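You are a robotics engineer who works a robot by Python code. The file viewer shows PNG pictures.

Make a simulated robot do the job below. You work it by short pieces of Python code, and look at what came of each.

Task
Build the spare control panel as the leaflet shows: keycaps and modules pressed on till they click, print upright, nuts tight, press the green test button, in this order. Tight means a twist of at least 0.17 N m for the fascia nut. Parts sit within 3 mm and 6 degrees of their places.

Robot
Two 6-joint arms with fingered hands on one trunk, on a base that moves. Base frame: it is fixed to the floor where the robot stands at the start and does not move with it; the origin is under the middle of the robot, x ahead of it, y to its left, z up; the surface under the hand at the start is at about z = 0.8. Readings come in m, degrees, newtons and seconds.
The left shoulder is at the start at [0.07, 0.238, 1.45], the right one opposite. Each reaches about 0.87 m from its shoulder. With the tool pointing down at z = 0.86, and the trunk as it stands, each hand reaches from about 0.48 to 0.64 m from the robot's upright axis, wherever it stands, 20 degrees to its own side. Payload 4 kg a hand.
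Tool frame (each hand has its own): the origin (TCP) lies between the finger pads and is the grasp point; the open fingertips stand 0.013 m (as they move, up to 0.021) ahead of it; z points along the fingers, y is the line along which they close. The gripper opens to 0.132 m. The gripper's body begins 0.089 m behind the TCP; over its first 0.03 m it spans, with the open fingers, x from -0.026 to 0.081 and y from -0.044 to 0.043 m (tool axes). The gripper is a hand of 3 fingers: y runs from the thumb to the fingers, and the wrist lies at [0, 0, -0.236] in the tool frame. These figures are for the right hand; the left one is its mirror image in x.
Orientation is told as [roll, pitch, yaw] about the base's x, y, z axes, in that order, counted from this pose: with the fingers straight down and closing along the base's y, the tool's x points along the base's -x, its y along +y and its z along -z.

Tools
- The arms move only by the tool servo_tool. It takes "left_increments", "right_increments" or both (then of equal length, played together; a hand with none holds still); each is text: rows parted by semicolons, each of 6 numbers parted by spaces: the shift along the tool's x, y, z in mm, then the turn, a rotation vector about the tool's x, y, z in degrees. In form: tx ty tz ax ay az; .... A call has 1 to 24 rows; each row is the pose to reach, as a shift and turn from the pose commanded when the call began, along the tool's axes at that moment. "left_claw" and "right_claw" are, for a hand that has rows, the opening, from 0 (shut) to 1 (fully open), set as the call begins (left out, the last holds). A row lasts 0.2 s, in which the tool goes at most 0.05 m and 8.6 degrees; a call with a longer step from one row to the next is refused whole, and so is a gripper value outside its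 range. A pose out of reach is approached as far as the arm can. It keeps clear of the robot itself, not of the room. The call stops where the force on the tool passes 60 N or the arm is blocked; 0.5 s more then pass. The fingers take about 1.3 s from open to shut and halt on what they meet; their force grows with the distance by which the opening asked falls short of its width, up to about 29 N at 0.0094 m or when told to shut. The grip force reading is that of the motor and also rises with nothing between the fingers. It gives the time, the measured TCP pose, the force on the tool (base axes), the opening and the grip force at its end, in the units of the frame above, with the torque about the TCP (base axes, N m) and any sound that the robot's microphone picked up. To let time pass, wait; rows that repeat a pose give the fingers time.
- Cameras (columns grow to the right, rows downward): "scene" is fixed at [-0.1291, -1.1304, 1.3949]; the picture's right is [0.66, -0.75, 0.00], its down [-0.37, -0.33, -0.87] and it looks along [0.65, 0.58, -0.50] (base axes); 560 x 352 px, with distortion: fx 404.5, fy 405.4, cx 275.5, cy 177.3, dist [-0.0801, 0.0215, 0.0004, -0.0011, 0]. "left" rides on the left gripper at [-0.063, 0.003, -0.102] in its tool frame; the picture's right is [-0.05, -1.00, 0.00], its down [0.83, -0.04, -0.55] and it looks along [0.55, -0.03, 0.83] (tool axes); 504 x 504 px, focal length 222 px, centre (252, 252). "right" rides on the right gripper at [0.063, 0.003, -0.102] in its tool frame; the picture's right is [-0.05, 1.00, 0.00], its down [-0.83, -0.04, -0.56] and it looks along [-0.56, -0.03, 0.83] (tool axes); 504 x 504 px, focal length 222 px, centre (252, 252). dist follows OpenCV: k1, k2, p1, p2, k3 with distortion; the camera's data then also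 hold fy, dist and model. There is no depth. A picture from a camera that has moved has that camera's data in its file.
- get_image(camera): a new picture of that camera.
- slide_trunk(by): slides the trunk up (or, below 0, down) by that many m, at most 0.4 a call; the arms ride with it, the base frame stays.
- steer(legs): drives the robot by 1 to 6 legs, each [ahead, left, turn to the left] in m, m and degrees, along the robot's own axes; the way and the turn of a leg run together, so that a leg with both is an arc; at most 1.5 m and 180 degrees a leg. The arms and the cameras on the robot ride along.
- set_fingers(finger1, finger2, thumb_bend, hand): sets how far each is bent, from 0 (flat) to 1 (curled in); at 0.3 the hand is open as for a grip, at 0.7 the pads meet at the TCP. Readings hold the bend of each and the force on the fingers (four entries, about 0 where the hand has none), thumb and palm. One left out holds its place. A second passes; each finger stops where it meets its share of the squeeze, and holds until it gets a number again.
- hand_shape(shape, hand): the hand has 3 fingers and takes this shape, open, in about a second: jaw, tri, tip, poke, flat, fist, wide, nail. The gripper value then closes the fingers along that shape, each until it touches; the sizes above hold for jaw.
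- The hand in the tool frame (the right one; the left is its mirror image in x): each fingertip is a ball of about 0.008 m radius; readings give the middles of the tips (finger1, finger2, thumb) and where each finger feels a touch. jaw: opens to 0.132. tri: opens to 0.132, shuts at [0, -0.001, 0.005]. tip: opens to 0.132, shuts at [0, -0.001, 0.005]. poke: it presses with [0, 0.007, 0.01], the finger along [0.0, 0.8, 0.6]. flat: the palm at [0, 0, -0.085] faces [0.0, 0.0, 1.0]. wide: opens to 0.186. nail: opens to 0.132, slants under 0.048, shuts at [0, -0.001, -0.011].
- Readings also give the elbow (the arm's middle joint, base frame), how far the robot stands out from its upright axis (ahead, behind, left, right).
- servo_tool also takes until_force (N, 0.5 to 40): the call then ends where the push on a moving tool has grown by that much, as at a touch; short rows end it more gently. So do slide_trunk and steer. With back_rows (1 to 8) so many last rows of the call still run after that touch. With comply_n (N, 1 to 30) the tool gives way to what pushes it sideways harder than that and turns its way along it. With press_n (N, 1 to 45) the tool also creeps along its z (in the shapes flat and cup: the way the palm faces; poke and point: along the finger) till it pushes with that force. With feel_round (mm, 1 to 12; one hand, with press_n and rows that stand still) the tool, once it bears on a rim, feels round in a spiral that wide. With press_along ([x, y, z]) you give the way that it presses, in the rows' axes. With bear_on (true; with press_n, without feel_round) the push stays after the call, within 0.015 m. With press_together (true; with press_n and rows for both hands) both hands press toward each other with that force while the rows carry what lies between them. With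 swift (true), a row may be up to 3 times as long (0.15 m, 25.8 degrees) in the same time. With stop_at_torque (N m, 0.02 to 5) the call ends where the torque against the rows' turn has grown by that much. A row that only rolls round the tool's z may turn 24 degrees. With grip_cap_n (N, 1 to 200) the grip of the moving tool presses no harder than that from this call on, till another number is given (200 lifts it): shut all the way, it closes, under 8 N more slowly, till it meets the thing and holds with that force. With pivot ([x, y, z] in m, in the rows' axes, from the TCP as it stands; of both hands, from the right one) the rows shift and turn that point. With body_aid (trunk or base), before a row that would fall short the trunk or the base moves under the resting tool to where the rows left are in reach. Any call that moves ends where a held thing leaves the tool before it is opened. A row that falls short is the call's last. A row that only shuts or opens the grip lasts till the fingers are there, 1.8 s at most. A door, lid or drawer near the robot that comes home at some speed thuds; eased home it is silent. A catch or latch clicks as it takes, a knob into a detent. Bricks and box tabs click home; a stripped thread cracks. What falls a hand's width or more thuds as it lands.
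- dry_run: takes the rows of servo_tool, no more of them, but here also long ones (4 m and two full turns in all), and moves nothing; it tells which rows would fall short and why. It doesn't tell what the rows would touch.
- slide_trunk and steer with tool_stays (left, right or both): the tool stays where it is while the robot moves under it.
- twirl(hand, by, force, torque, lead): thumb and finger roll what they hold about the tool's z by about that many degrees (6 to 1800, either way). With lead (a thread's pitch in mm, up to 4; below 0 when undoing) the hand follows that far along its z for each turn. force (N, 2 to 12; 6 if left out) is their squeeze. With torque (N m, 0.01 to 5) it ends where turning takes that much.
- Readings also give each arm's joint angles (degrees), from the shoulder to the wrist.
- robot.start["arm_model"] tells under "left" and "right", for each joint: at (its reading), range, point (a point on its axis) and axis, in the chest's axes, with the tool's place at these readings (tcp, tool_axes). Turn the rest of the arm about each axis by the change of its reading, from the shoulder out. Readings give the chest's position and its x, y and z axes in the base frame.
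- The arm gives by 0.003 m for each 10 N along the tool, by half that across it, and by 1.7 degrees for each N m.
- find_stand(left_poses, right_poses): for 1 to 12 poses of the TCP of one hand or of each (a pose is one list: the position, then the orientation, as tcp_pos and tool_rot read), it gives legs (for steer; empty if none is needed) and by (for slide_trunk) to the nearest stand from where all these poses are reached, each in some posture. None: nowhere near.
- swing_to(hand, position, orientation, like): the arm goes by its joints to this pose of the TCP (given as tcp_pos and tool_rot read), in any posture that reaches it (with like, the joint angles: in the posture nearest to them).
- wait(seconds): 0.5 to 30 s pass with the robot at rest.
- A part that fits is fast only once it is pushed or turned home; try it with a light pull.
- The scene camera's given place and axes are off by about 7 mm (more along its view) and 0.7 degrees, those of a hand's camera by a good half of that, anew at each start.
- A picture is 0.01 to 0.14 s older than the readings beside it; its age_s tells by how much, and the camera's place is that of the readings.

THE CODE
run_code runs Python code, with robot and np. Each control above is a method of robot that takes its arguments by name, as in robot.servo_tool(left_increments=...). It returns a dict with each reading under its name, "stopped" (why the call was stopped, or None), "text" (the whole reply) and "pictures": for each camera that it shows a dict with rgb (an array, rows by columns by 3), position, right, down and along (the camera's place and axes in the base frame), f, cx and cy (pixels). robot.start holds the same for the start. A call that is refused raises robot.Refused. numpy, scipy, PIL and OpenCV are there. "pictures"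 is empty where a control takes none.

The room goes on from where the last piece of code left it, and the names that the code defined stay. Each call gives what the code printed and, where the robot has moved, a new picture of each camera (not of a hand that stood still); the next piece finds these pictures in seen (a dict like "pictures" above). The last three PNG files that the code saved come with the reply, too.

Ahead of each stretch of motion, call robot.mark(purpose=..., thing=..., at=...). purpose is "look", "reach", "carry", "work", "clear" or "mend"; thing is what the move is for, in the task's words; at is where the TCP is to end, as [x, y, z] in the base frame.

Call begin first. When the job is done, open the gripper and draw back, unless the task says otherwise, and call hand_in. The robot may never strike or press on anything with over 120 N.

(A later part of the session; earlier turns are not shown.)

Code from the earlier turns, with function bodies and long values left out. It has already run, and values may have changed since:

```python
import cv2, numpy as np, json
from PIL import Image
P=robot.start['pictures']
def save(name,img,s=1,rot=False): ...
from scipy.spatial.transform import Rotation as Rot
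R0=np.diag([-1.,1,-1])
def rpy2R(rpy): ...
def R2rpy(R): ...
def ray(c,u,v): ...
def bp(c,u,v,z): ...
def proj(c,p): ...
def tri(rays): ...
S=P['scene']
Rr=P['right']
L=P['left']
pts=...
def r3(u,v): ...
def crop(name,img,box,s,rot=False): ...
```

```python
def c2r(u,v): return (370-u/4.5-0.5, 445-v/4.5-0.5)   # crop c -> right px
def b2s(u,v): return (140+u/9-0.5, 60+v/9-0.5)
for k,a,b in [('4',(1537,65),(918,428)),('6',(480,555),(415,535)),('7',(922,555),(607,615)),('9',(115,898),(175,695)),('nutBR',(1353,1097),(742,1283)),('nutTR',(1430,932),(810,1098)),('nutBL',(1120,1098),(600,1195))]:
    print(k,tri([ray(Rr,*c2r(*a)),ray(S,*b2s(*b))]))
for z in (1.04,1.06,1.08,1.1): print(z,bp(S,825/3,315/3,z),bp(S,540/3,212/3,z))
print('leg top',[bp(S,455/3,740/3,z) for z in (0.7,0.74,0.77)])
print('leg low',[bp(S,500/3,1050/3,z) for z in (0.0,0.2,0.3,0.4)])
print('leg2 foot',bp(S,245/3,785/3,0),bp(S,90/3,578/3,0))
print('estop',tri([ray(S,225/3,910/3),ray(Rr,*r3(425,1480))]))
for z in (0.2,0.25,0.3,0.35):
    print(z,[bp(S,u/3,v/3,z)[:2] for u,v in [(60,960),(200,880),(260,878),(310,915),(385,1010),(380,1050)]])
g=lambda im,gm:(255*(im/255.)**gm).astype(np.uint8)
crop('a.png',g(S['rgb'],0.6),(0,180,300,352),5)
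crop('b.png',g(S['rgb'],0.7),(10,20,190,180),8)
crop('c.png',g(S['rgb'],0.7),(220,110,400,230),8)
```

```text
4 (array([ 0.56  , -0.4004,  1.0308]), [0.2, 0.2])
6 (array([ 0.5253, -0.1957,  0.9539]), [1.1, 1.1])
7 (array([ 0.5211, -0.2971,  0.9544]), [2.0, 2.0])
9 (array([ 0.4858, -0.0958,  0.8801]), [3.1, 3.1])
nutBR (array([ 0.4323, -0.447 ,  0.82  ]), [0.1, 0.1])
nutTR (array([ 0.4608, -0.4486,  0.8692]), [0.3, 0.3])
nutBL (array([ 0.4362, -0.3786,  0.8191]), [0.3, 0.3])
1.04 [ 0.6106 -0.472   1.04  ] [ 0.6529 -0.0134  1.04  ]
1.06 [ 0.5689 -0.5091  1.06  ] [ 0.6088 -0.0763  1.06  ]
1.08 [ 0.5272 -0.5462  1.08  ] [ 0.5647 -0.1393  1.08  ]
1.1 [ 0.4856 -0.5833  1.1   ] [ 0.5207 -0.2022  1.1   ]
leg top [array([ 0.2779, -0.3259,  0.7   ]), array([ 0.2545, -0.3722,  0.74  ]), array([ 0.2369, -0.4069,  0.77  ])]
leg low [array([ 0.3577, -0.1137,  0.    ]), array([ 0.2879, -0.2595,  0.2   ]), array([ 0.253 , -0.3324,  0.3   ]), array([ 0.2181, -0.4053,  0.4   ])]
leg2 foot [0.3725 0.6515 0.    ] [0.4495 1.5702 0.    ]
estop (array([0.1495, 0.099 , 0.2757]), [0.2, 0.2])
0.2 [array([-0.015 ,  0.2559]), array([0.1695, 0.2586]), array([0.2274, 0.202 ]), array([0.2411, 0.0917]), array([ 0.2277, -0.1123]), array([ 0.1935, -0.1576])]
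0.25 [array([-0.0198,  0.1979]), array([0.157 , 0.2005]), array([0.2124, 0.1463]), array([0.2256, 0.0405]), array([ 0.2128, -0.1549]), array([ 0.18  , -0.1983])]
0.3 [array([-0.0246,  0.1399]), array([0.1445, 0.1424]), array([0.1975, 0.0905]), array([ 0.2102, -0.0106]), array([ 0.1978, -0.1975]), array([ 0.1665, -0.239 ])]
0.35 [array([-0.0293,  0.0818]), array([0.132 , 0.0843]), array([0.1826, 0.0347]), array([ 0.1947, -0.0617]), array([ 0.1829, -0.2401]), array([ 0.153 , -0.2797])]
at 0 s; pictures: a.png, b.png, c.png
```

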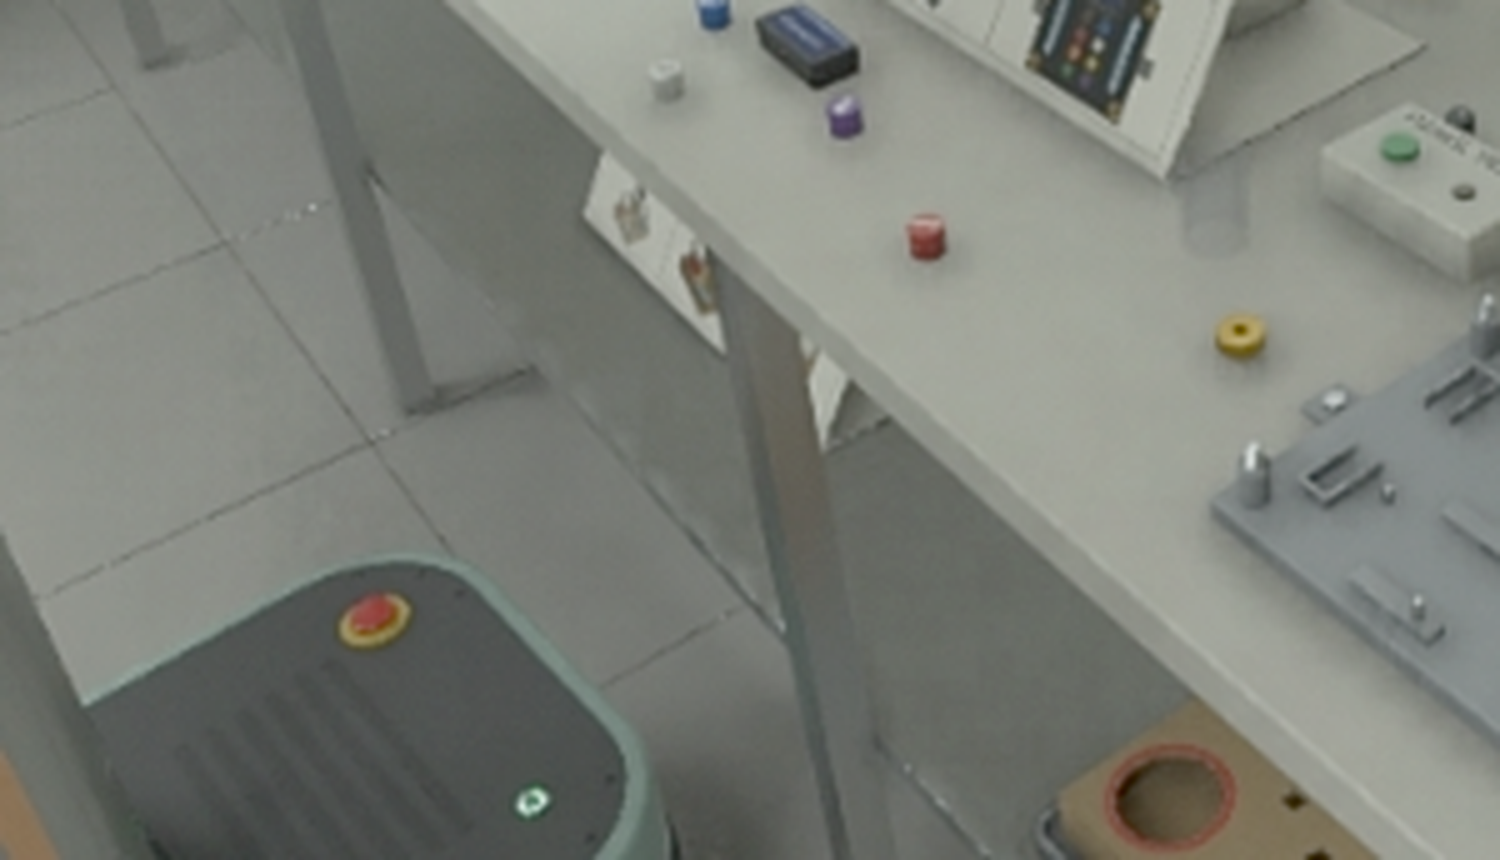

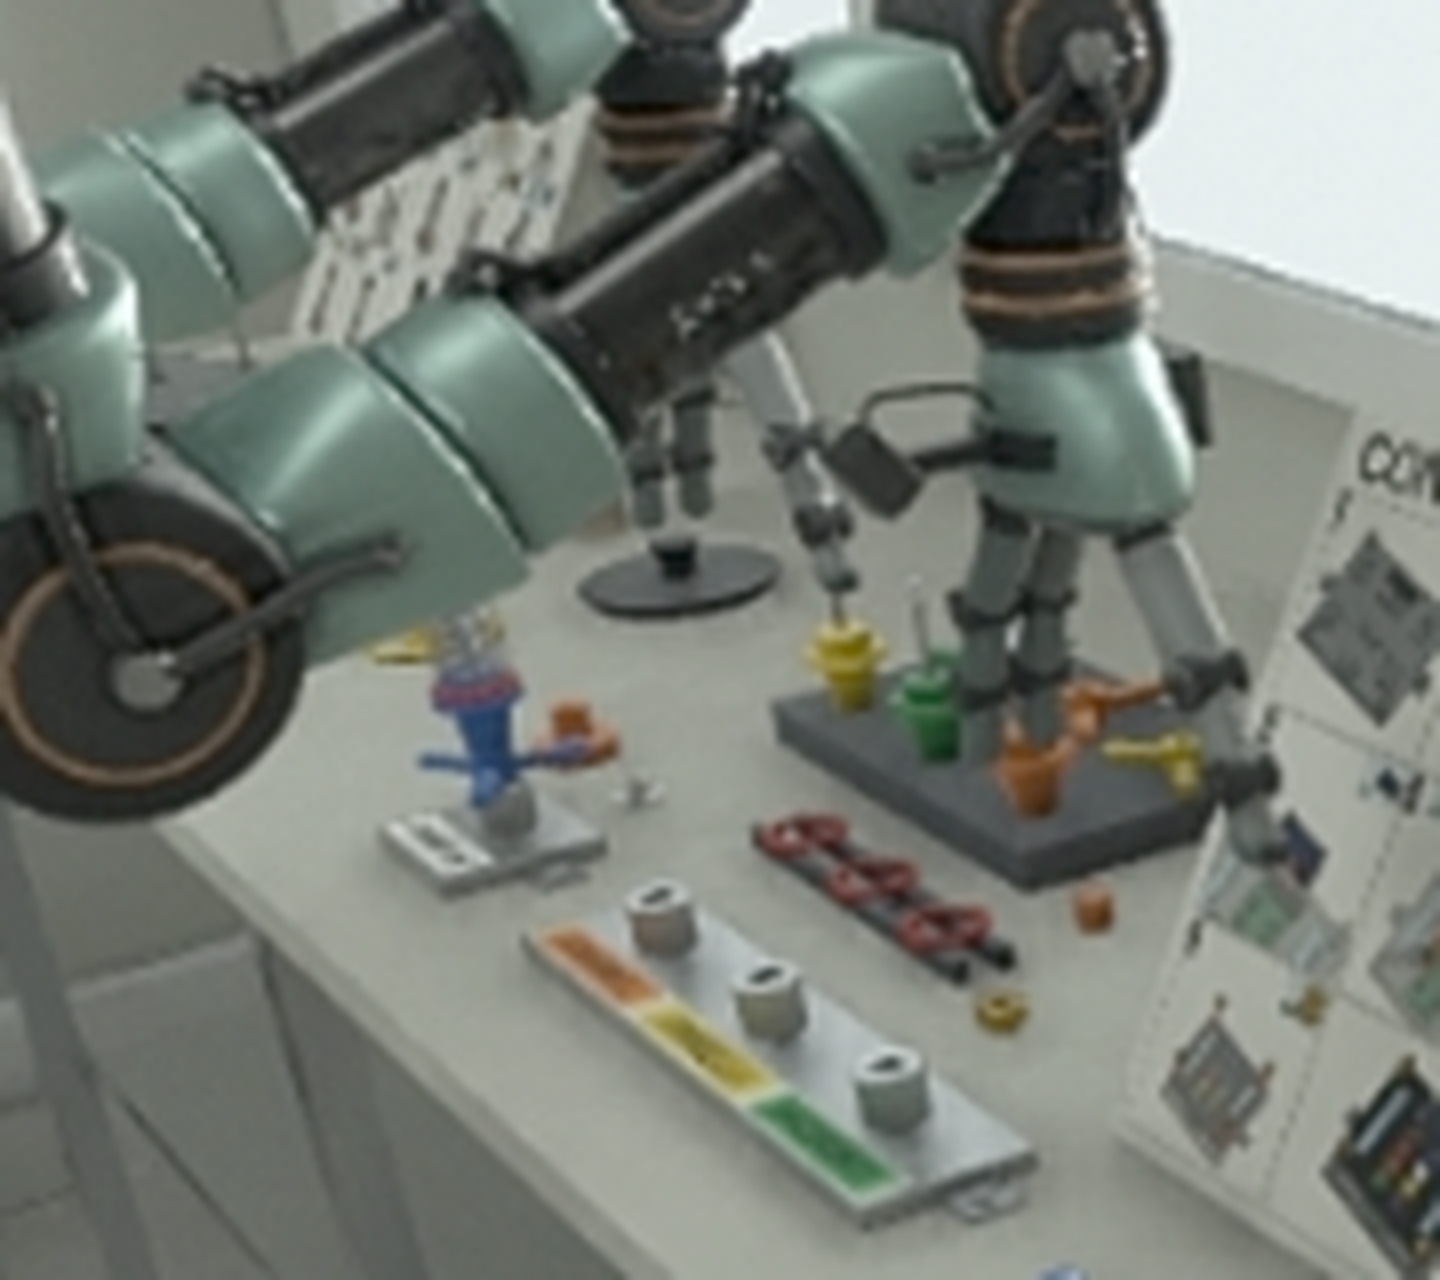

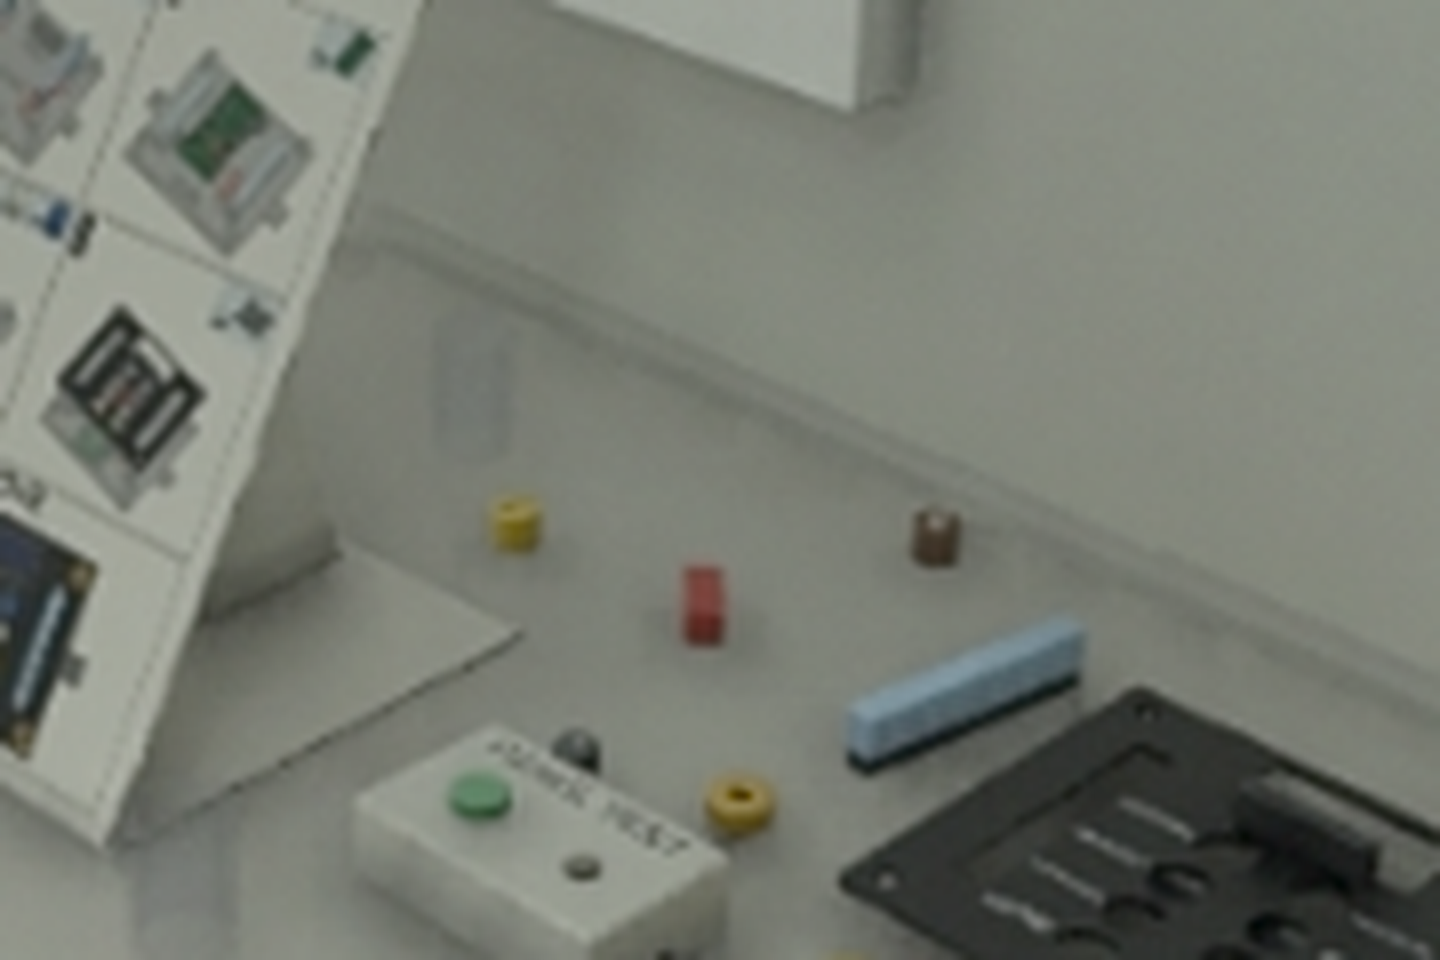

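```python
from scipy.optimize import least_squares
AM=robot.start['arm_model']
def rotv(a,th):
    K=np.array([[0,-a[2],a[1]],[a[2],0,-a[0]],[-a[1],a[0],0]])
    return np.eye(3)+np.sin(th)*K+(1-np.cos(th))*K@K
JI=[0,1,3,4,5,6]
def fk(h,q):
    m=AM[h];R=np.eye(3);t=np.zeros(3);pts=[]
    for i in range(7):
        a=np.array(m['axis'][i]);p=np.array(m['point'][i]);pts.append(R@p+t)
        if i==2: continue
        Ri=rotv(a/np.linalg.norm(a),np.radians(q[i]-m['at'][i]))
        t=t+R@(p-Ri@p);R=R@Ri
    return R@np.array(m['tcp'])+t,R@np.array(m['tool_axes']).T,pts
def ik(h,p,R,q0=None):
    m=AM[h];q0=np.array(m['at'] if q0 is None else q0,float)
    lo=np.array([m['range'][i][0] for i in JI]);hi=np.array([m['range'][i][1] for i in JI])
    def f(x):
        q=np.zeros(7);q[JI]=x;pp,RR,_=fk(h,q)
        return np.r_[(pp-p)*1000,Rot.from_matrix(RR@R.T).as_rotvec()*200]
    s=least_squares(f,np.clip(q0[JI],lo+.01,hi-.01),bounds=(lo,hi),max_nfev=40)
    q=np.zeros(7);q[JI]=s.x
    return q,np.linalg.norm(s.fun)
def toChest(p,R,base,cz):
    Rb=rotv(np.array([0,0,1.]),np.radians(base[2]))
    return Rb.T@(np.array(p)-np.array([base[0],base[1],cz])),Rb.T@R
def ikw(h,p,rpy,base,cz=1.449,q0=None):
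    pc,Rc=toChest(p,rpy2R(rpy),base,cz)
    if q0 is None:
        q0=np.array([20,10,0,80,0,-95,0.]);y=rpy[2]-base[2]
        q0[6]=np.clip(-92-y if h=='right' else 90+y,-170,170)
    return ik(h,pc,Rc,q0)
import time;t0=time.time()
for cz in (1.449,1.35,1.25):
  for z in (0.82,0.93):
    print('chest',cz,'z',z)
    for x in np.arange(0.70,0.24,-0.05):
        s=''
        for y in np.arange(0.0,-0.71,-0.05):
            q,e=ikw('right',[x,y,z],[0,0,-90],(0,0,0),cz)
            s+=' #' if e<1 else ' .'
        print('%.2f'%x,s)
print(time.time()-t0)
```

```text
chest 1.449 z 0.82
0.70  . . . . . . . . . . . . . . .
0.65  . . . . . . . . . . . . . . .
0.60  . . . . . . . . . . . . . . .
0.55  . . # # # # # # . . . . . . .
0.50  # # # # # # # # # # . . . . .
0.45  . # # # # # # # # # # # . . .
0.40  . . # # # # # # # # # # # . .
0.35  . . # # # # # # # # # # # # .
0.30  . . . # # # # # # # # # # # .
0.25  . . . # # # # # # # # # # # #
chest 1.449 z 0.93
0.70  . . . . . . . . . . . . . . .
0.65  . . . . . . . . . . . . . . .
0.60  . # # # # # # # # # . . . . .
0.55  . # # # # # # # # # # . . . .
0.50  . . # # # # # # # # # # # . .
0.45  . . # # # # # # # # # # # # .
0.40  . . . # # # # # # # # # # # #
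0.35  . . . # # # # # # # # # # # #
0.30  . . . . # # # # # # # # # # #
0.25  . . . . # # # # # # . . . # #
chest 1.35 z 0.82
0.70  . . . . . . . . . . . . . . .
0.65  . . . . . . . . . . . . . . .
0.60  . # # # # # # # # . . . . . .
0.55  . # # # # # # # # # # . . . .
0.50  . . # # # # # # # # # # # . .
0.45  . . # # # # # # # # # # # # .
0.40  . . . # # # # # # # # # # # .
0.35  . . . # # # # # # # # # # # #
0.30  . . . . # # # # # # # # # # #
0.25  . . . . # # # # # # # # # # #
chest 1.35 z 0.93
0.70  . . . . . . . . . . . . . . .
0.65  . # # # # # # # # . . . . . .
0.60  . # # # # # # # # # # . . . .
0.55  . . # # # # # # # # # # # . .
0.50  . . . # # . # # # # # # # # .
0.45  . . . # . . . # # # # # # # #
0.40  . . . . . . . # # # # # # # #
0.35  . . . . . . . # # # . . . # #
0.30  . . . . . . # # . . . . . . .
0.25  . . . . . . # . . . . . . . .
chest 1.25 z 0.82
0.70  . . . . . . . . . . . . . . .
0.65  . . # # # # # # # . . . . . .
0.60  . # # # # # # # # # # . . . .
0.55  . . # # # # # # # # # # # . .
0.50  . . # # # # # # # # # # # # .
0.45  . . . # . . # # # # # # # # #
0.40  . . . . . . . # # # # # # # #
0.35  . . . . . . # # # # # . # # #
0.30  . . . . # . # # # . . . . . .
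0.25  . . . . # # # . . . . . . . .
chest 1.25 z 0.93
0.70  . . . . # # . . . . . . . . .
0.65  # # # # # # # # # # . . . . .
0.60  . # . . . . . . # # # # . . .
0.55  . . . . . . . . . . # # # # .
0.50  . . . . . . . . . . # # # # #
0.45  . . . . . . . . . # # # # # #
0.40  . . . . . . . . # # # . # # #
0.35  . . . . . . . # . . . . . . .
0.30  . . . . . . . . . . . . . . .
0.25  . . . . . . . . . . . . . . .
81.53770422935486
at 0 s; pictures: none, as the robot has not moved
```

```python
print('cabinet',[bp(L,u/3,v/3,0.0) for u,v in [(745,1025),(1340,1072),(740,1042),(190,1120),(80,950)]])
print('cabinet .1',[bp(L,u/3,v/3,0.1) for u,v in [(740,1042),(1410,1095)]])
for z in (0.3,0.35,0.4,0.45): print('shelf',z,bp(S,370/5,180+175/5,z),bp(S,785/5,180+632/5,z),bp(S,880/5,180+745/5,z))
print('base from right cam',[bp(Rr,*r3(u,v),0.27) for u,v in [(345,1470),(328,1510),(780,1482),(785,1510)]])
LIB=r'''
import pickle,time
from scipy.spatial.transform import Slerp
def fkJ(h,q):
    m=AM[h];R=np.eye(3);t=np.zeros(3);pts=[];ax=[]
    for i in range(7):
        a=np.array(m['axis'][i]);p=np.array(m['point'][i]);pts.append(R@p+t);ax.append(R@a)
        if i==2: continue
        Ri=rotv(a/np.linalg.norm(a),np.radians(q[i]-m['at'][i]))
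        t=t+R@(p-Ri@p);R=R@Ri
    pe=R@np.array(m['tcp'])+t
    J=np.array([np.r_[np.cross(ax[i],pe-pts[i]),ax[i]*0.2] for i in JI]).T
    return pe,R@np.array(m['tool_axes']).T,pts,J
def ik(h,p,R,q0=None,n=30):
    m=AM[h];q=np.array(m['at'] if q0 is None else q0,float)
    lo=np.array([m['range'][i][0] for i in JI]);hi=np.array([m['range'][i][1] for i in JI])
    for it in range(n):
        pe,Re,_,J=fkJ(h,q)
        e=np.r_[p-pe,Rot.from_matrix(R@Re.T).as_rotvec()*0.2]
        if np.linalg.norm(e)<1e-4: break
        d=np.degrees(np.linalg.solve(J.T@J+1e-5*np.eye(6),J.T@e))
        d*=min(1,25/np.abs(d).max())
        q[JI]=np.clip(q[JI]+d,lo,hi)
    return q,np.linalg.norm(e)*1000
def margin(h,q):
    m=AM[h];return min(min(q[i]-m['range'][i][0],m['range'][i][1]-q[i]) for i in JI)
ST=robot.start; LOG=[]; PICS=[]
def upd(r,show=True,tag=''):
    global ST
    ST=r;LOG.append({k:v for k,v in r.items() if k!='pictures'})
    if show: rep(tag)
    return r
def rep(tag='',h='right'):
    r=ST
    keys=set(robot.start.keys())
    extra={k:v for k,v in r.items() if k not in keys}
    print(tag,'t',r['t'],'p',r[h+'_tcp_pos'],'rot',r[h+'_tool_rot'],'F',r[h+'_ft_force'],'T',r[h+'_wrist_torque'],'w',r[h+'_grip_width'],'g',r[h+'_finger_force'],'stop',r['stopped'],extra if extra else '')
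def pose(h='right'): return np.array(ST[h+'_tcp_pos'],float),rpy2R(ST[h+'_tool_rot'])
def basep(): return np.array(ST['robot x, y, heading'],float),ST['chest position'][2]
def snap(tag,h='right'):
    r=robot.get_image(h);c=r['pictures'][h]
    c=dict(c);c['tag']=tag;c['h']=h
    if h!='scene':
        c['p'],c['R']=pose(h);c['tips']=np.array(ST[h+'_fingertips']);c['base']=basep()
    PICS.append(c);return c
'''
exec(LIB)
r=robot.get_image('right');print(r.keys());print(r['text'])
```

```text
cabinet [array([-1.0707,  0.1576,  0.    ]), array([-1.2104, -1.5749,  0.    ]), array([-1.1493,  0.1682,  0.    ]), array([-1.6447,  1.8609,  0.    ]), array([-0.8483,  1.7949,  0.    ])]
cabinet .1 [array([-0.9943,  0.1722,  0.1   ]), array([-1.1485, -1.6616,  0.1   ])]
shelf 0.3 [0.3929 0.614  0.3   ] [ 0.3373 -0.1575  0.3   ] [ 0.323  -0.2874  0.3   ]
shelf 0.35 [0.3691 0.5343 0.35  ] [ 0.316 -0.202  0.35 ] [ 0.3023 -0.3259  0.35  ]
shelf 0.4 [0.3452 0.4547 0.4   ] [ 0.2947 -0.2464  0.4   ] [ 0.2817 -0.3644  0.4   ]
shelf 0.45 [0.3214 0.375  0.45  ] [ 0.2734 -0.2908  0.45  ] [ 0.2611 -0.4029  0.45  ]
base from right cam [array([0.1579, 0.1726, 0.27  ]), array([0.1342, 0.1802, 0.27  ]), array([ 0.1308, -0.2085,  0.27  ]), array([ 0.1139, -0.2116,  0.27  ])]
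Traceback (most recent call last):
  File "code5", line 53, in <module>
    r=robot.get_image('right');print(r.keys());print(r['text'])
TypeError: Robot.__getattr__.<locals>.call() takes 0 positional arguments but 1 was given
at 0 s; pictures: none, as the robot has not moved
```

```python
def snap(tag,h='right'):
    r=robot.get_image(camera=h);c=dict(r['pictures'][h]);c['tag']=tag;c['h']=h
    if h!='scene':
        c['p'],c['R']=pose(h);c['tips']=np.array(ST[h+'_fingertips']);c['base']=basep()
    PICS.append(c);return c
r=robot.get_image(camera='right');print(r.keys());print(r['text'])
c0=snap('start');l0=snap('start','left');s0=snap('start','scene')
print(np.abs(c0['rgb'].astype(int)-Rr['rgb']).mean())
for ps in ([[0.76,-0.58,0.81,0,0,-90]],[[0.67,-0.54,0.81,0,0,36],[0.36,-0.8,0.83,0,0,0],[0.56,-0.58,0.81,0,0,0]],[[0.76,-0.58,0.81,0,0,-90],[0.36,-0.8,0.83,0,0,0]],[[0.8,-0.3,0.81,0,0,-90]],[[0.84,-0.7,0.81,0,0,-90]]):
    try: print(robot.find_stand(right_poses=ps)['text'])
    except Exception as e: print(e)
```

```text
dict_keys(['stopped', 'text', 'taken', 'pictures'])
taken
2.826631655748719
legs: [[0.3, 0.0, 0.0]]
by: -0.4
legs: [[0.075, -0.45, 0.0], [0.0, 0.0, 30.0]]
by: 0.0
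legs: [[0.15, -0.6, 0.0], [0.0, 0.0, 30.0]]
by: -0.1
legs: [[0.3, 0.0, 0.0]]
by: -0.2
legs: [[0.225, -0.6, 0.0], [0.0, 0.0, 15.0]]
by: -0.2
at 0 s; pictures: scene
```

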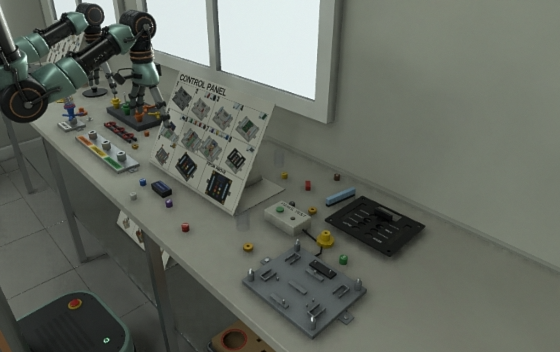

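```python
LF=np.array([[0.450,-0.085,0.80],[0.425,-0.497,0.80],[0.572,-0.507,1.060],[0.598,-0.095,1.060]])
def leafpts():
    a=np.linspace(0,1,42)[:,None,None];b=np.linspace(0,1,30)[None,:,None]
    return ((LF[0]*(1-a)+LF[1]*a)*(1-b)+(LF[3]*(1-a)+LF[2]*a)*b).reshape(-1,3)
OBS=leafpts()
def segd(Pn,a,b):
    d=b-a;t=np.clip((Pn-a)@d/(d@d+1e-12),0,1);return np.linalg.norm(Pn-a-t[:,None]*d,axis=1).min()
def caps(h,q,base,cz,op=0.03):
    pe,Re,pts,_=fkJ(h,q);Rb=rotv(np.array([0,0,1.]),np.radians(base[2]));o=np.array([base[0],base[1],cz])
    W=lambda p:Rb@p+o;T=lambda v:W(pe+Re@(np.array(v)*([1,1,1] if h=='right' else [-1,1,1])))
    ax=Re[:,2];wr=pts[5];el=pts[3];mid=el+(wr-el)*0.4
    return {'upper':(W(pts[1]),W(el),0.055),'fore1':(W(el),W(mid),0.058),'fore2':(W(mid),W(wr),0.04),'wrist':(W(wr),W(wr),0.052),'neck':(W(wr),T([0,0,-0.15]),0.033),
     'palm':(T([0,-0.018,-0.115]),T([0,0.018,-0.115]),0.032),'cam':(T([0.03,0,-0.115]),T([0.07,0,-0.112]),0.02),
     'f':(T([0,0.035,-0.08]),T([0,op/2+0.008,0]),0.02),'t':(T([0,-0.035,-0.08]),T([0,-op/2-0.008,0]),0.014)}
def clear(h,q,base,cz,op=0.03,obs=None):
    obs=OBS if obs is None else obs
    d={k:segd(obs,a,b)-r for k,(a,b,r) in caps(h,q,base,cz,op).items()}
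    k=min(d,key=d.get);return round(d[k],3),k
def basegap(base,L_=0.265,W_=0.235,rc=0.08):
    th=np.radians(base[2]+3.6);ext=(L_-rc)*abs(np.cos(th))+(W_-rc)*abs(np.sin(th))+rc
    return 0.295+0.0625*(base[1]+0.27)-base[0]-ext
def ikw(h,p,rpy,base,cz=1.449,q0=None):
    R=rpy2R(rpy) if np.ndim(rpy)==1 else rpy
    pc,Rc=toChest(p,R,base,cz)
    if q0 is None:
        az=np.degrees(np.arctan2(pc[1]-(-0.238 if h=='right' else 0.238),pc[0]-0.067))
        y=R2rpy(R)[2]-base[2]-az
        q0=np.array([20,np.clip(-az*0.5 if h=='right' else az*0.5,-15,50),0,70,0,-85,0.])
        q0[6]=np.clip(((-92-y if h=='right' else 90+y)+180)%360-180,-170,170)
    return ik(h,pc,Rc,q0)
keys={'pFL':([0.295,-0.687,0.83],-90),'pFR':([0.283,-0.855,0.92],-90),'pBR':([0.42,-0.866,0.92],-90),'pBL':([0.43,-0.70,0.93],-90),'red':([0.665,-0.547,0.81],-144),'buz':([0.555,-0.58,0.81],-90),'bar':([0.676,-0.655,0.81],-14),'brown':([0.755,-0.585,0.81],-90),'yel':([0.658,-0.467,0.81],-90),'fas':([0.66,-0.79,0.82],-90)}
for hd in (0,25,45,60,75):
  for by in (-0.55,-0.65,-0.75,-0.85):
    bx=basegap((0,by,hd))-0.015
    for cz in (1.449,1.35,1.27):
        s='';n=0
        for k,(p,y) in keys.items():
            q,e=ikw('right',p,[0,0,y],(bx,by,hd),cz)
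            if e<1: n+=1; s+=' %s(%d,%.0f)'%(k,margin('right',q),1000*clear('right',q,(bx,by,hd),cz)[0])
        if n>=8: print(hd,round(bx,3),by,cz,n,s)
```

```text
at 0 s; pictures: none, as the robot has not moved
```

```python
for hd in (0,25,45,65):
  for by in (-0.5,-0.62,-0.75):
    bx=basegap((0,by,hd))-0.015
    for cz in (1.449,1.35,1.27):
        s='';n=0
        for k,(p,y) in keys.items():
            q,e=ikw('right',p,[0,0,y],(bx,by,hd),cz)
            if e<1: n+=1; s+=' %s(%d,%.0f)'%(k,margin('right',q),1000*clear('right',q,(bx,by,hd),cz)[0])
            elif e<60: s+=' [%s %d]'%(k,e)
        print(hd,round(bx,3),by,cz,n,s)
```

```text
0 -0.009 -0.5 1.449 4  pFL(13,198) pFR(27,350) pBR(19,295) pBL(13,150) [buz 23]
0 -0.009 -0.5 1.35 4  pFL(7,198) pFR(13,350) pBR(5,295) [pBL 18] buz(6,22) [bar 56] [fas 34]
0 -0.009 -0.5 1.27 2  pFL(0,198) [pFR 25] [pBR 26] [red 40] buz(3,22) [bar 25] [fas 1]
0 -0.016 -0.62 1.449 2  pFR(16,350) pBR(15,295) [pBL 31]
0 -0.016 -0.62 1.35 0  [pFR 16] [pBR 13] [fas 42]
0 -0.016 -0.62 1.27 0  [fas 11]
0 -0.024 -0.75 1.449 1  pBR(2,295)
0 -0.024 -0.75 1.35 0  [pBR 29]
0 -0.024 -0.75 1.27 0  [fas 49]
25 -0.051 -0.5 1.449 4  pFL(35,198) pBR(25,295) pBL(24,150) buz(32,22)
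25 -0.051 -0.5 1.35 4  pFL(17,198) pBL(18,150) buz(23,22) [bar 4] [yel 26] fas(25,226)
25 -0.051 -0.5 1.27 7  pFL(4,198) pBL(16,150) red(25,25) buz(9,22) bar(24,122) [brown 56] yel(25,-33) fas(23,236)
25 -0.058 -0.62 1.449 4  pFL(17,198) pFR(19,350) pBR(32,295) pBL(13,150) [buz 8] [fas 50]
25 -0.058 -0.62 1.35 4  pFL(14,198) pBR(25,295) [pBL 22] [red 52] buz(21,22) [bar 30] fas(27,236)
25 -0.058 -0.62 1.27 4  pFL(1,198) [pBR 50] [red 21] buz(13,22) bar(23,129) [yel 51] fas(21,236)
25 -0.067 -0.75 1.449 4  pFL(0,198) pFR(18,350) pBR(16,295) pBL(11,150)
25 -0.067 -0.75 1.35 1  [pFR 8] pBR(0,295) [pBL 1] [buz 21] [fas 17]
25 -0.067 -0.75 1.27 2  buz(10,22) [bar 46] fas(26,236)
45 -0.053 -0.5 1.449 2  pFL(12,198) [red 12] buz(44,22) [bar 24] [yel 23] [fas 49]
45 -0.053 -0.5 1.35 5  red(33,32) buz(33,22) bar(38,129) [brown 46] yel(32,-33) fas(47,236)
45 -0.053 -0.5 1.27 6  red(21,40) buz(31,22) bar(30,129) brown(22,47) yel(18,-26) fas(38,236)
45 -0.06 -0.62 1.449 3  pFL(29,198) pBL(30,150) [red 46] buz(41,22) [bar 35] [fas 5]
45 -0.06 -0.62 1.35 5  pFL(13,198) [pBL 36] red(33,36) buz(24,22) bar(35,129) [yel 11] fas(38,236)
45 -0.06 -0.62 1.27 6  pFL(0,198) red(20,41) buz(12,22) bar(22,129) [brown 28] yel(25,-28) fas(33,236)
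45 -0.069 -0.75 1.449 4  pFL(17,198) pFR(14,350) pBR(29,295) pBL(15,150) [buz 4]
45 -0.069 -0.75 1.35 4  pFL(15,198) [pFR 22] pBL(0,150) [red 47] buz(27,22) fas(32,236)
45 -0.069 -0.75 1.27 4  pFL(0,198) [red 23] buz(13,22) bar(25,129) [yel 51] fas(20,236)
65 -0.026 -0.5 1.449 4  red(47,40) buz(27,22) bar(35,123) yel(48,-1) [fas 11]
65 -0.026 -0.5 1.35 4  red(29,50) bar(4,129) brown(37,76) yel(48,3)
65 -0.026 -0.5 1.27 1  brown(28,105) [yel 9]
65 -0.034 -0.62 1.449 6  pFL(8,198) red(38,42) buz(48,22) bar(39,129) yel(24,0) fas(41,236)
65 -0.034 -0.62 1.35 5  red(41,50) buz(33,22) bar(39,129) brown(29,85) yel(34,-9)
65 -0.034 -0.62 1.27 3  red(41,50) brown(35,113) yel(25,2)
65 -0.042 -0.75 1.449 5  pFL(29,198) pBL(24,150) [red 30] buz(43,22) bar(18,129) fas(47,236)
65 -0.042 -0.75 1.35 6  pFL(12,198) red(34,50) buz(29,22) bar(38,129) [brown 43] yel(19,-8) fas(31,236)
65 -0.042 -0.75 1.27 5  [pFL 9] red(22,50) buz(22,22) bar(33,129) brown(27,103) yel(23,-8)
at 0 s; pictures: none, as the robot has not moved
```

```python
def drive(x,y,hd,**kw):
    b,_=basep();th=np.radians(hd-b[2]);d=rotv(np.array([0,0,1.]),-np.radians(b[2]))[:2,:2]@(np.array([x,y])-b[:2])
    V=np.eye(2) if abs(th)<1e-4 else np.array([[np.sin(th),-(1-np.cos(th))],[1-np.cos(th),np.sin(th)]])/th
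    a=np.linalg.solve(V,d)
    r=robot.steer(legs=[[round(float(a[0]),4),round(float(a[1]),4),round(float(np.degrees(th)),2)]],**kw);upd(r,tag='drive');print('base',r['robot x, y, heading'],r['chest position']);return r
def snap(tag,h='right',n=6):
    acc=0
    for i in range(n):
        r=robot.get_image(camera=h);acc=acc+r['pictures'][h]['rgb'].astype(np.float32)
    c=dict(r['pictures'][h]);c['rgbf']=acc/n;c['rgb']=np.clip(acc/n+0.5,0,255).astype(np.uint8);c['tag']=tag;c['h']=h
    if h!='scene':
        c['p'],c['R']=pose(h);c['tips']=np.array(ST[h+'_fingertips']);c['base']=basep()
    PICS.append(c);return c
c0=snap('start');l0=snap('start','left');s0=snap('start','scene')
robot.mark(purpose='reach',thing='red module',at=[0.37,-0.40,1.0])
r=drive(-0.03,-0.195,0);print(r['text'])
c1=snap('leaflet');l1=snap('leaflet','left')
crop('a.png',c1['rgb'],(100,170,420,450),5,True)
save('b.png',l1['rgb'],3)
```

```text
drive t 2.1 p [0.37, -0.4013, 1.0014] rot [0.1, 0.0, -0.2] F [0.0, -0.6, -0.1] T [0.0, -0.01, 0.02] w 0.1319 g 0.1 stop None 
base [-0.0329, -0.1921, -0.1] [-0.0266, -0.1976, 1.4492]
t: 2.1
left_tcp_pos: [0.4433, 0.0115, 0.9865]
left_tool_rot: [0.1, 0.1, -0.1]
left_ft_force: [-0.1, -0.6, 0.1]
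left_wrist_torque: [0.03, 0.0, 0.0]
left_grip_width: 0.1323
left_finger_force: 0.1
left_shape: jaw
left_bend: [0.3, 0.3, 0.3]
left_finger forces: [0.0, 0.0, 0.0, 0.0, 0.1, 0.1]
left_fingertips: [[-0.0125, 0.0735, 0.0054], [0.0121, 0.0747, 0.0052], [0.0003, -0.0758, 0.004]]
left_joint angles: [11.9, -5.3, 0.0, 98.1, -5.5, -109.9, 89.2]
left_elbow: [0.1348, 0.0128, 1.1447]
right_tcp_pos: [0.37, -0.4013, 1.0014]
right_tool_rot: [0.1, 0.0, -0.2]
right_ft_force: [0.0, -0.6, -0.1]
right_wrist_torque: [0.0, -0.01, 0.02]
right_grip_width: 0.1319
right_finger_force: 0.1
right_shape: jaw
right_bend: [0.3, 0.3, 0.3]
right_finger forces: [0.0, 0.0, 0.0, 0.0, 0.1, 0.0]
right_fingertips: [[0.0123, 0.0741, 0.005], [-0.0123, 0.0744, 0.0054], [-0.0001, -0.0751, 0.0047]]
right_joint angles: [-0.1, -9.5, 0.0, 115.2, -10.5, -114.7, -94.4]
right_elbow: [0.071, -0.3791, 1.1358]
trunk travel left (down, up): [-0.895, 0.045]
robot x, y, heading: [-0.0329, -0.1921, -0.1]
stands out: [0.561, 0.264, 0.295, 0.303]
chest position: [-0.0266, -0.1976, 1.4492]
chest axes: [[1.0, -0.0017, -0.0017], [0.0017, 1.0, 0.0018], [0.0017, -0.0018, 1.0]]
at 2 s; pictures: scene, right, left, a.png, b.png
```

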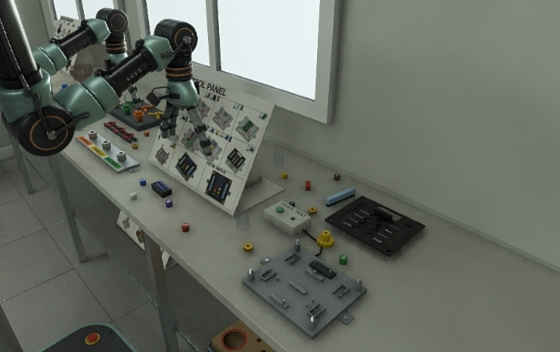

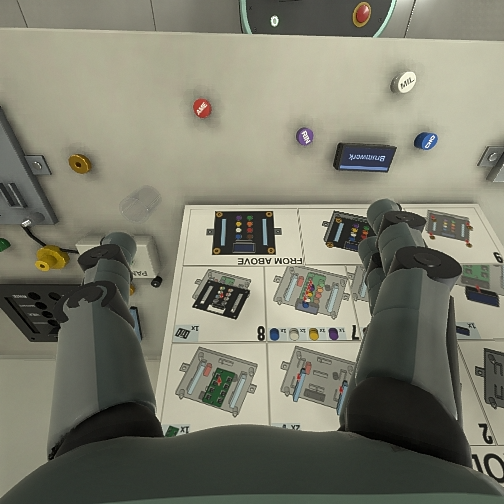

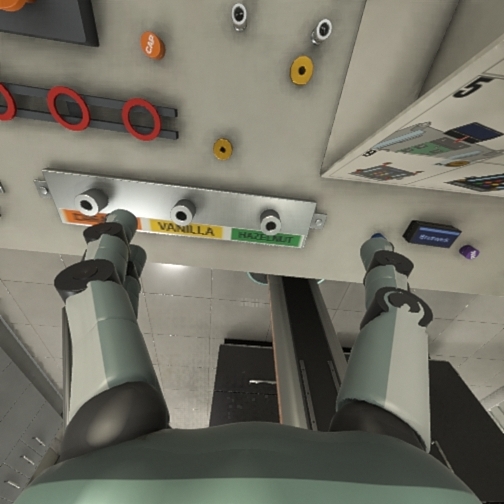

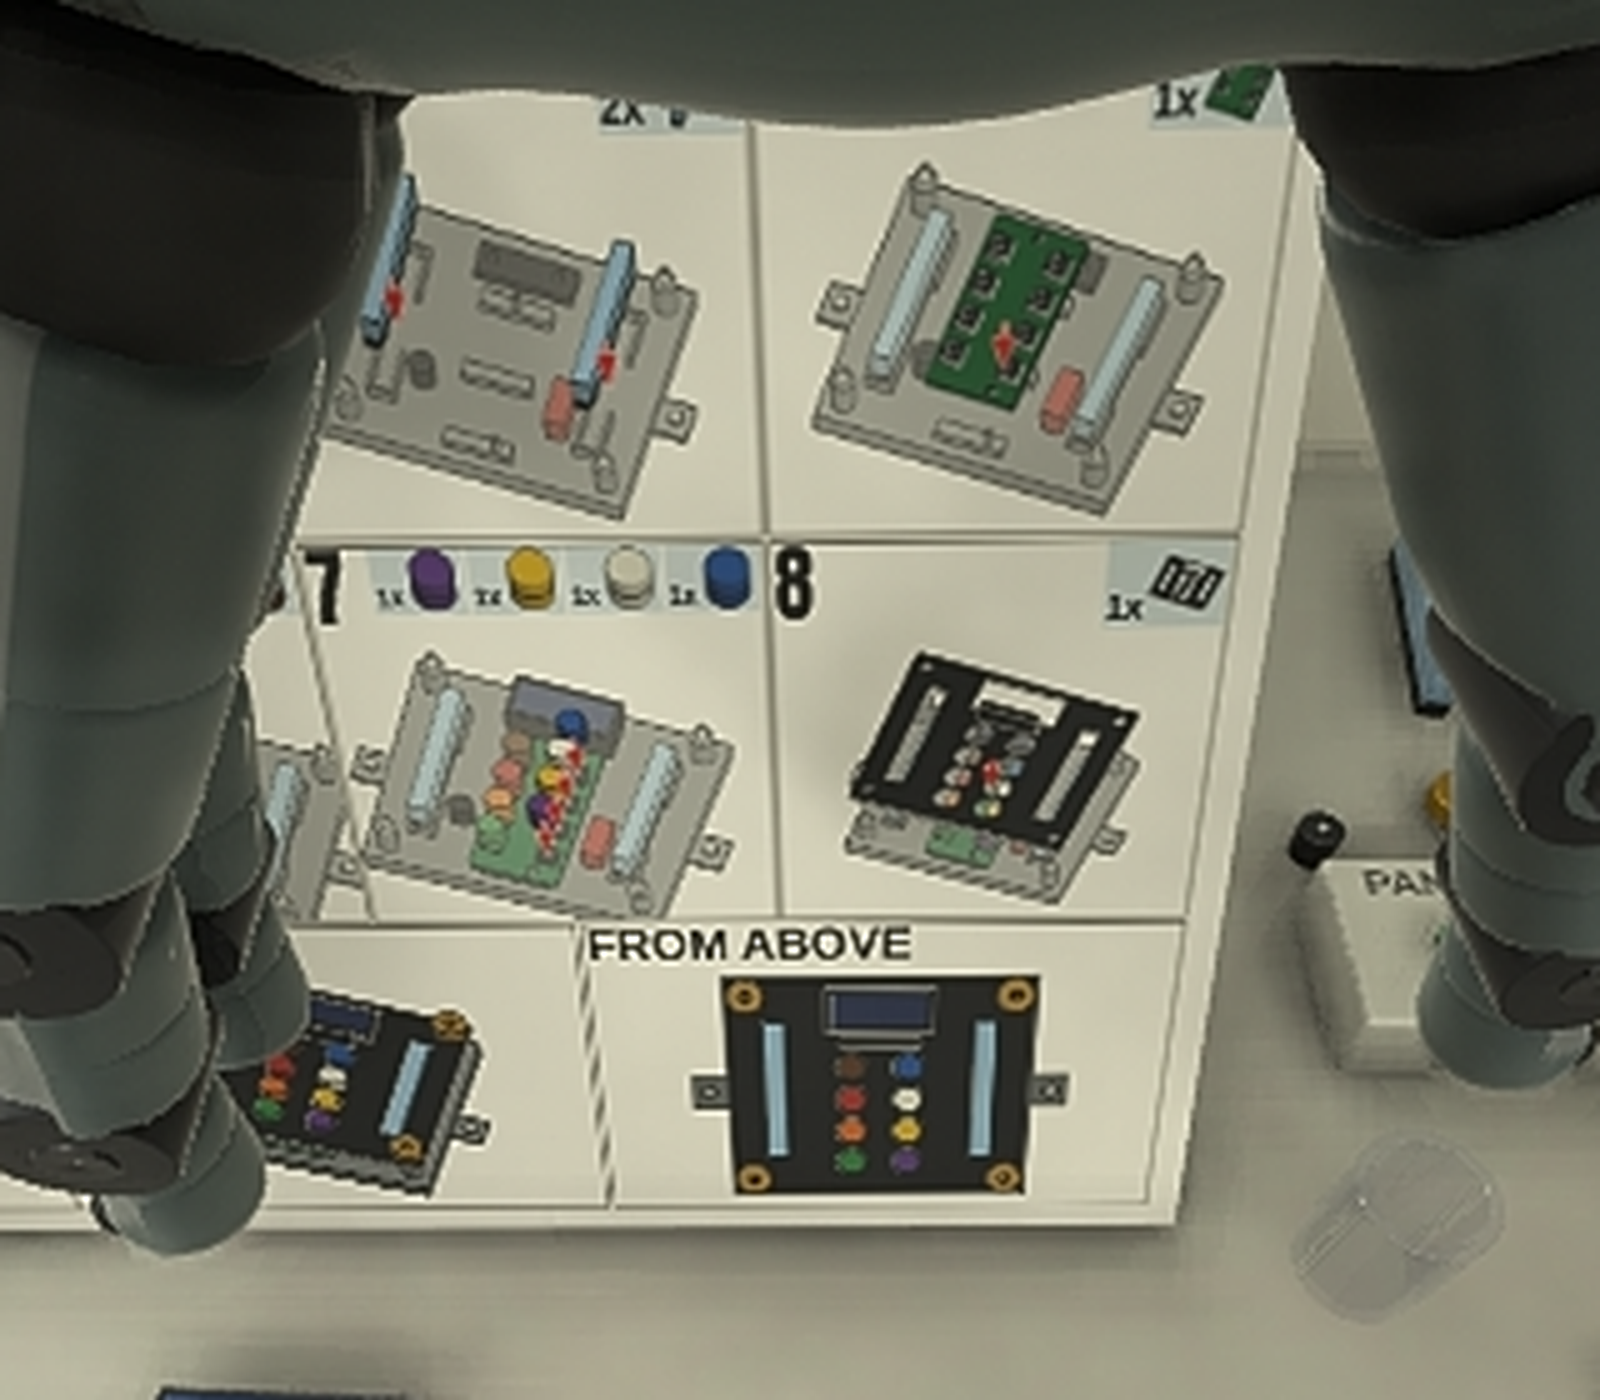

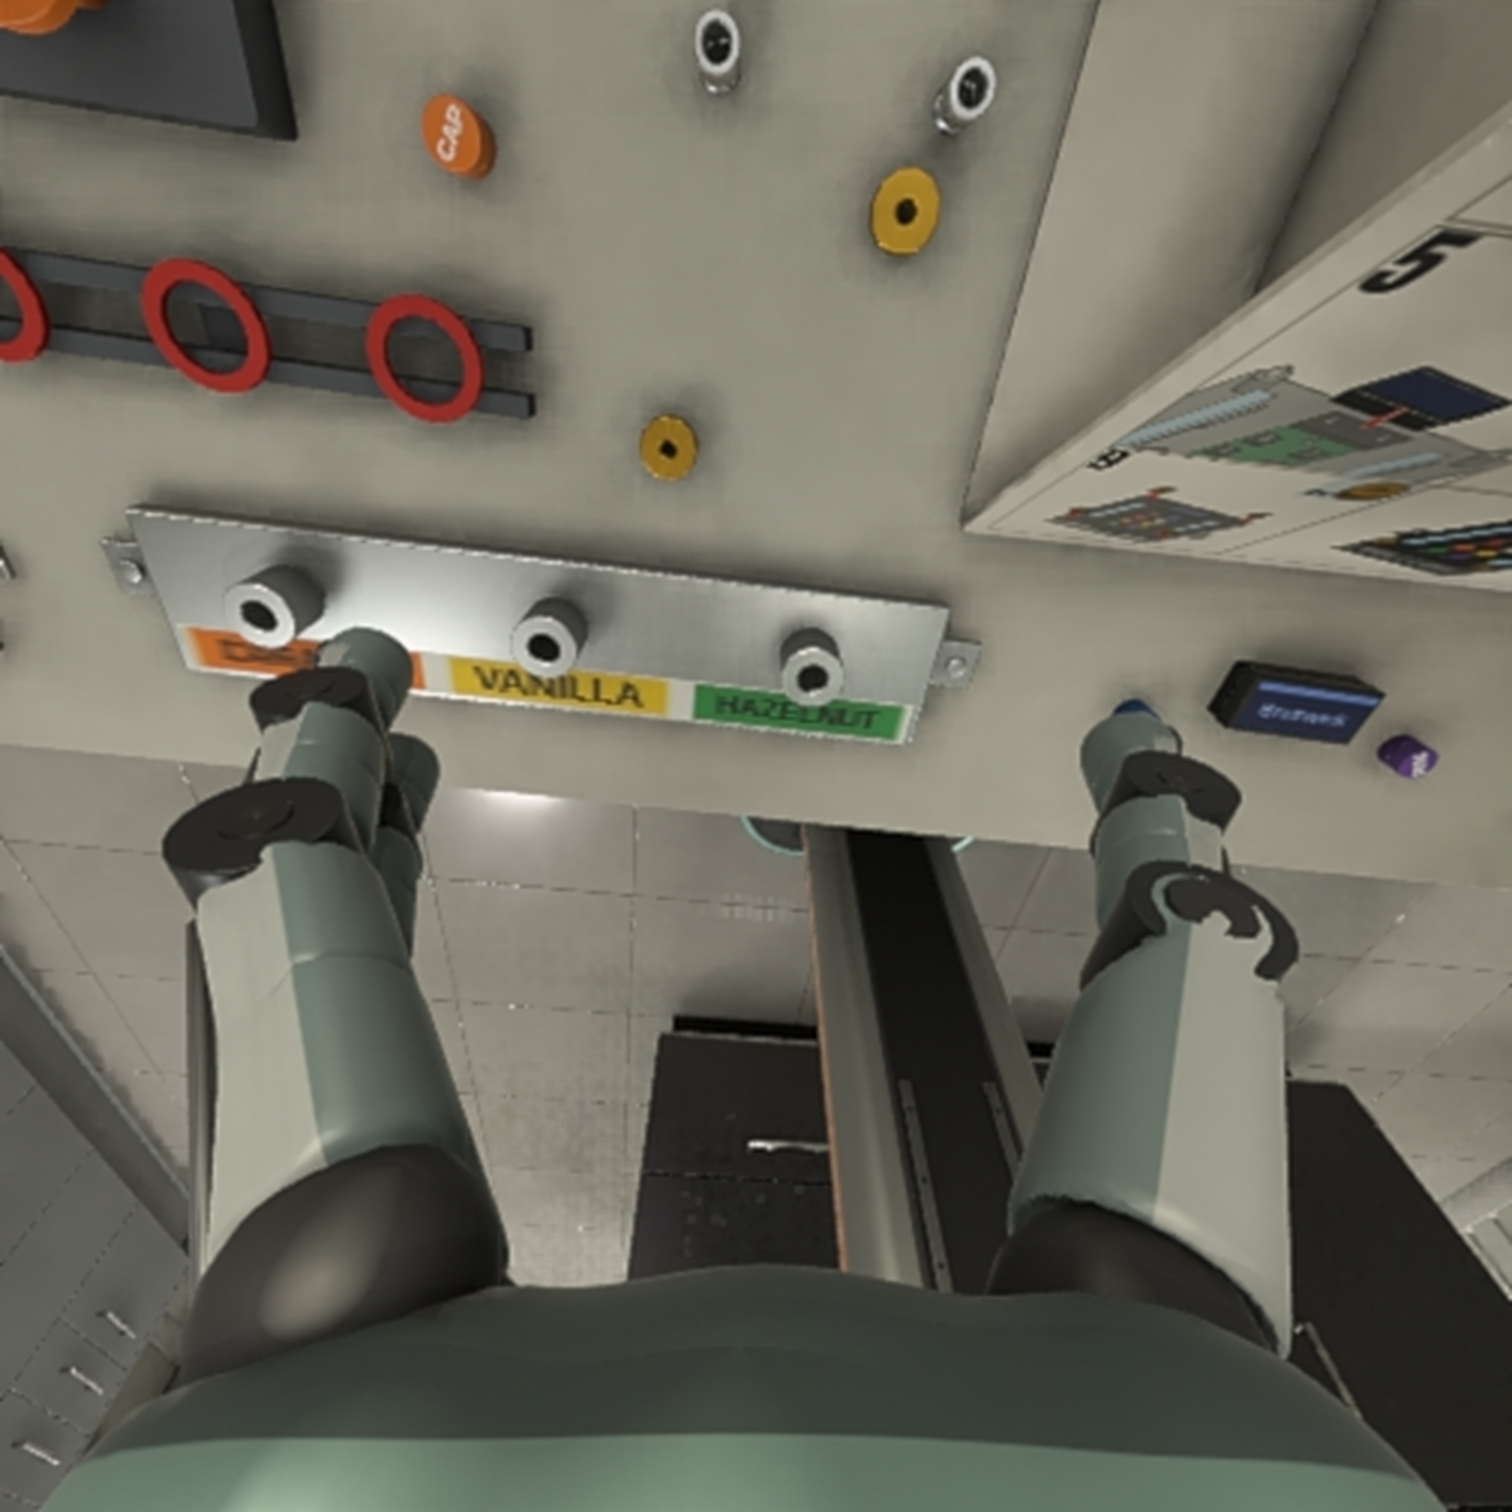

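```python
pan=[[0.295,-0.687,0.83],[0.283,-0.855,0.83],[0.42,-0.866,0.83],[0.43,-0.70,0.83],[0.295,-0.687,0.9],[0.283,-0.855,0.9],[0.42,-0.866,0.9],[0.43,-0.70,0.9]]
for hd in (25,30,35,40):
  for by in (-0.56,-0.60,-0.64,-0.68):
    bx=basegap((0,by,hd))-0.012;b=(bx,by,hd);s=''
    for cz in (1.449,1.40):
        res=[ikw('right',p,[0,0,-90],b,cz) for p in pan]
        s+=' pan@%.2f %s'%(cz,min(int(margin('right',q)) if e<1 else -int(e) for q,e in res))
    for k in ('red','buz','bar','fas','brown','yel'):
        p,y=keys[k];best=None
        for cz in (1.449,1.40,1.35,1.31,1.27,1.23,1.19):
            q,e=ikw('right',p,[0,0,y],b,cz)
            if e<1 and q[3]>15: best=cz;break
        s+=' %s %s'%(k,best)
    print(hd,round(bx,3),by,s)
```

```text
25 -0.052 -0.56  pan@1.45 11 pan@1.40 -140 red 1.27 buz 1.449 bar 1.31 fas 1.35 brown None yel 1.19
25 -0.054 -0.6  pan@1.45 19 pan@1.40 10 red 1.23 buz 1.449 bar 1.27 fas 1.35 brown None yel None
25 -0.057 -0.64  pan@1.45 10 pan@1.40 7 red None buz 1.4 bar 1.27 fas 1.35 brown None yel None
25 -0.059 -0.68  pan@1.45 2 pan@1.40 -16 red None buz 1.35 bar 1.19 fas 1.35 brown None yel None
30 -0.055 -0.56  pan@1.45 -24 pan@1.40 -252 red 1.31 buz 1.449 bar 1.35 fas 1.35 brown None yel 1.23
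30 -0.057 -0.6  pan@1.45 10 pan@1.40 -127 red 1.27 buz 1.449 bar 1.31 fas 1.35 brown None yel 1.19
30 -0.06 -0.64  pan@1.45 17 pan@1.40 10 red 1.23 buz 1.4 bar 1.31 fas 1.35 brown None yel None
30 -0.062 -0.68  pan@1.45 9 pan@1.40 5 red None buz 1.4 bar 1.27 fas 1.35 brown None yel None
35 -0.056 -0.56  pan@1.45 -273 pan@1.40 -225 red 1.35 buz 1.449 bar 1.35 fas 1.4 brown None yel 1.31
35 -0.059 -0.6  pan@1.45 -4 pan@1.40 -236 red 1.31 buz 1.449 bar 1.35 fas 1.4 brown None yel 1.23
35 -0.061 -0.64  pan@1.45 10 pan@1.40 -46 red 1.27 buz 1.449 bar 1.31 fas 1.4 brown None yel None
35 -0.064 -0.68  pan@1.45 15 pan@1.40 10 red 1.23 buz 1.4 bar 1.31 fas 1.4 brown None yel None
40 -0.056 -0.56  pan@1.45 -377 pan@1.40 -257 red 1.35 buz 1.449 bar 1.4 fas 1.4 brown 1.19 yel 1.35
40 -0.058 -0.6  pan@1.45 -195 pan@1.40 -246 red 1.35 buz 1.449 bar 1.35 fas 1.4 brown None yel 1.31
40 -0.061 -0.64  pan@1.45 1 pan@1.40 -269 red 1.31 buz 1.449 bar 1.35 fas 1.4 brown None yel 1.23
40 -0.063 -0.68  pan@1.45 11 pan@1.40 -43 red 1.27 buz 1.449 bar 1.35 fas 1.4 brown None yel None
at 2 s; pictures: none, as the robot has not moved
```

```python
robot.mark(purpose='reach',thing='red module',at=[0.39,-0.58,1.0])
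r=drive(-0.06,-0.59,28);print(r['stands out'],r['left_tcp_pos'])
c2=snap('standA');l2=snap('standA','left');s2=snap('standA','scene')
save('a.png',c2['rgb'],3,True)
save('b.png',l2['rgb'],2)
```

```text
drive t 5.1 p [0.3916, -0.5866, 1.0009] rot [0.0, 0.1, 27.6] F [0.1, -0.7, -0.3] T [0.0, -0.02, 0.02] w 0.1319 g 0.1 stop None 
base [-0.056, -0.5919, 27.6] [-0.0537, -0.5919, 1.4493]
[0.561, 0.267, 0.296, 0.302] [0.2663, -0.1885, 0.9865]
at 5 s; pictures: scene, right, left, a.png, b.png
```

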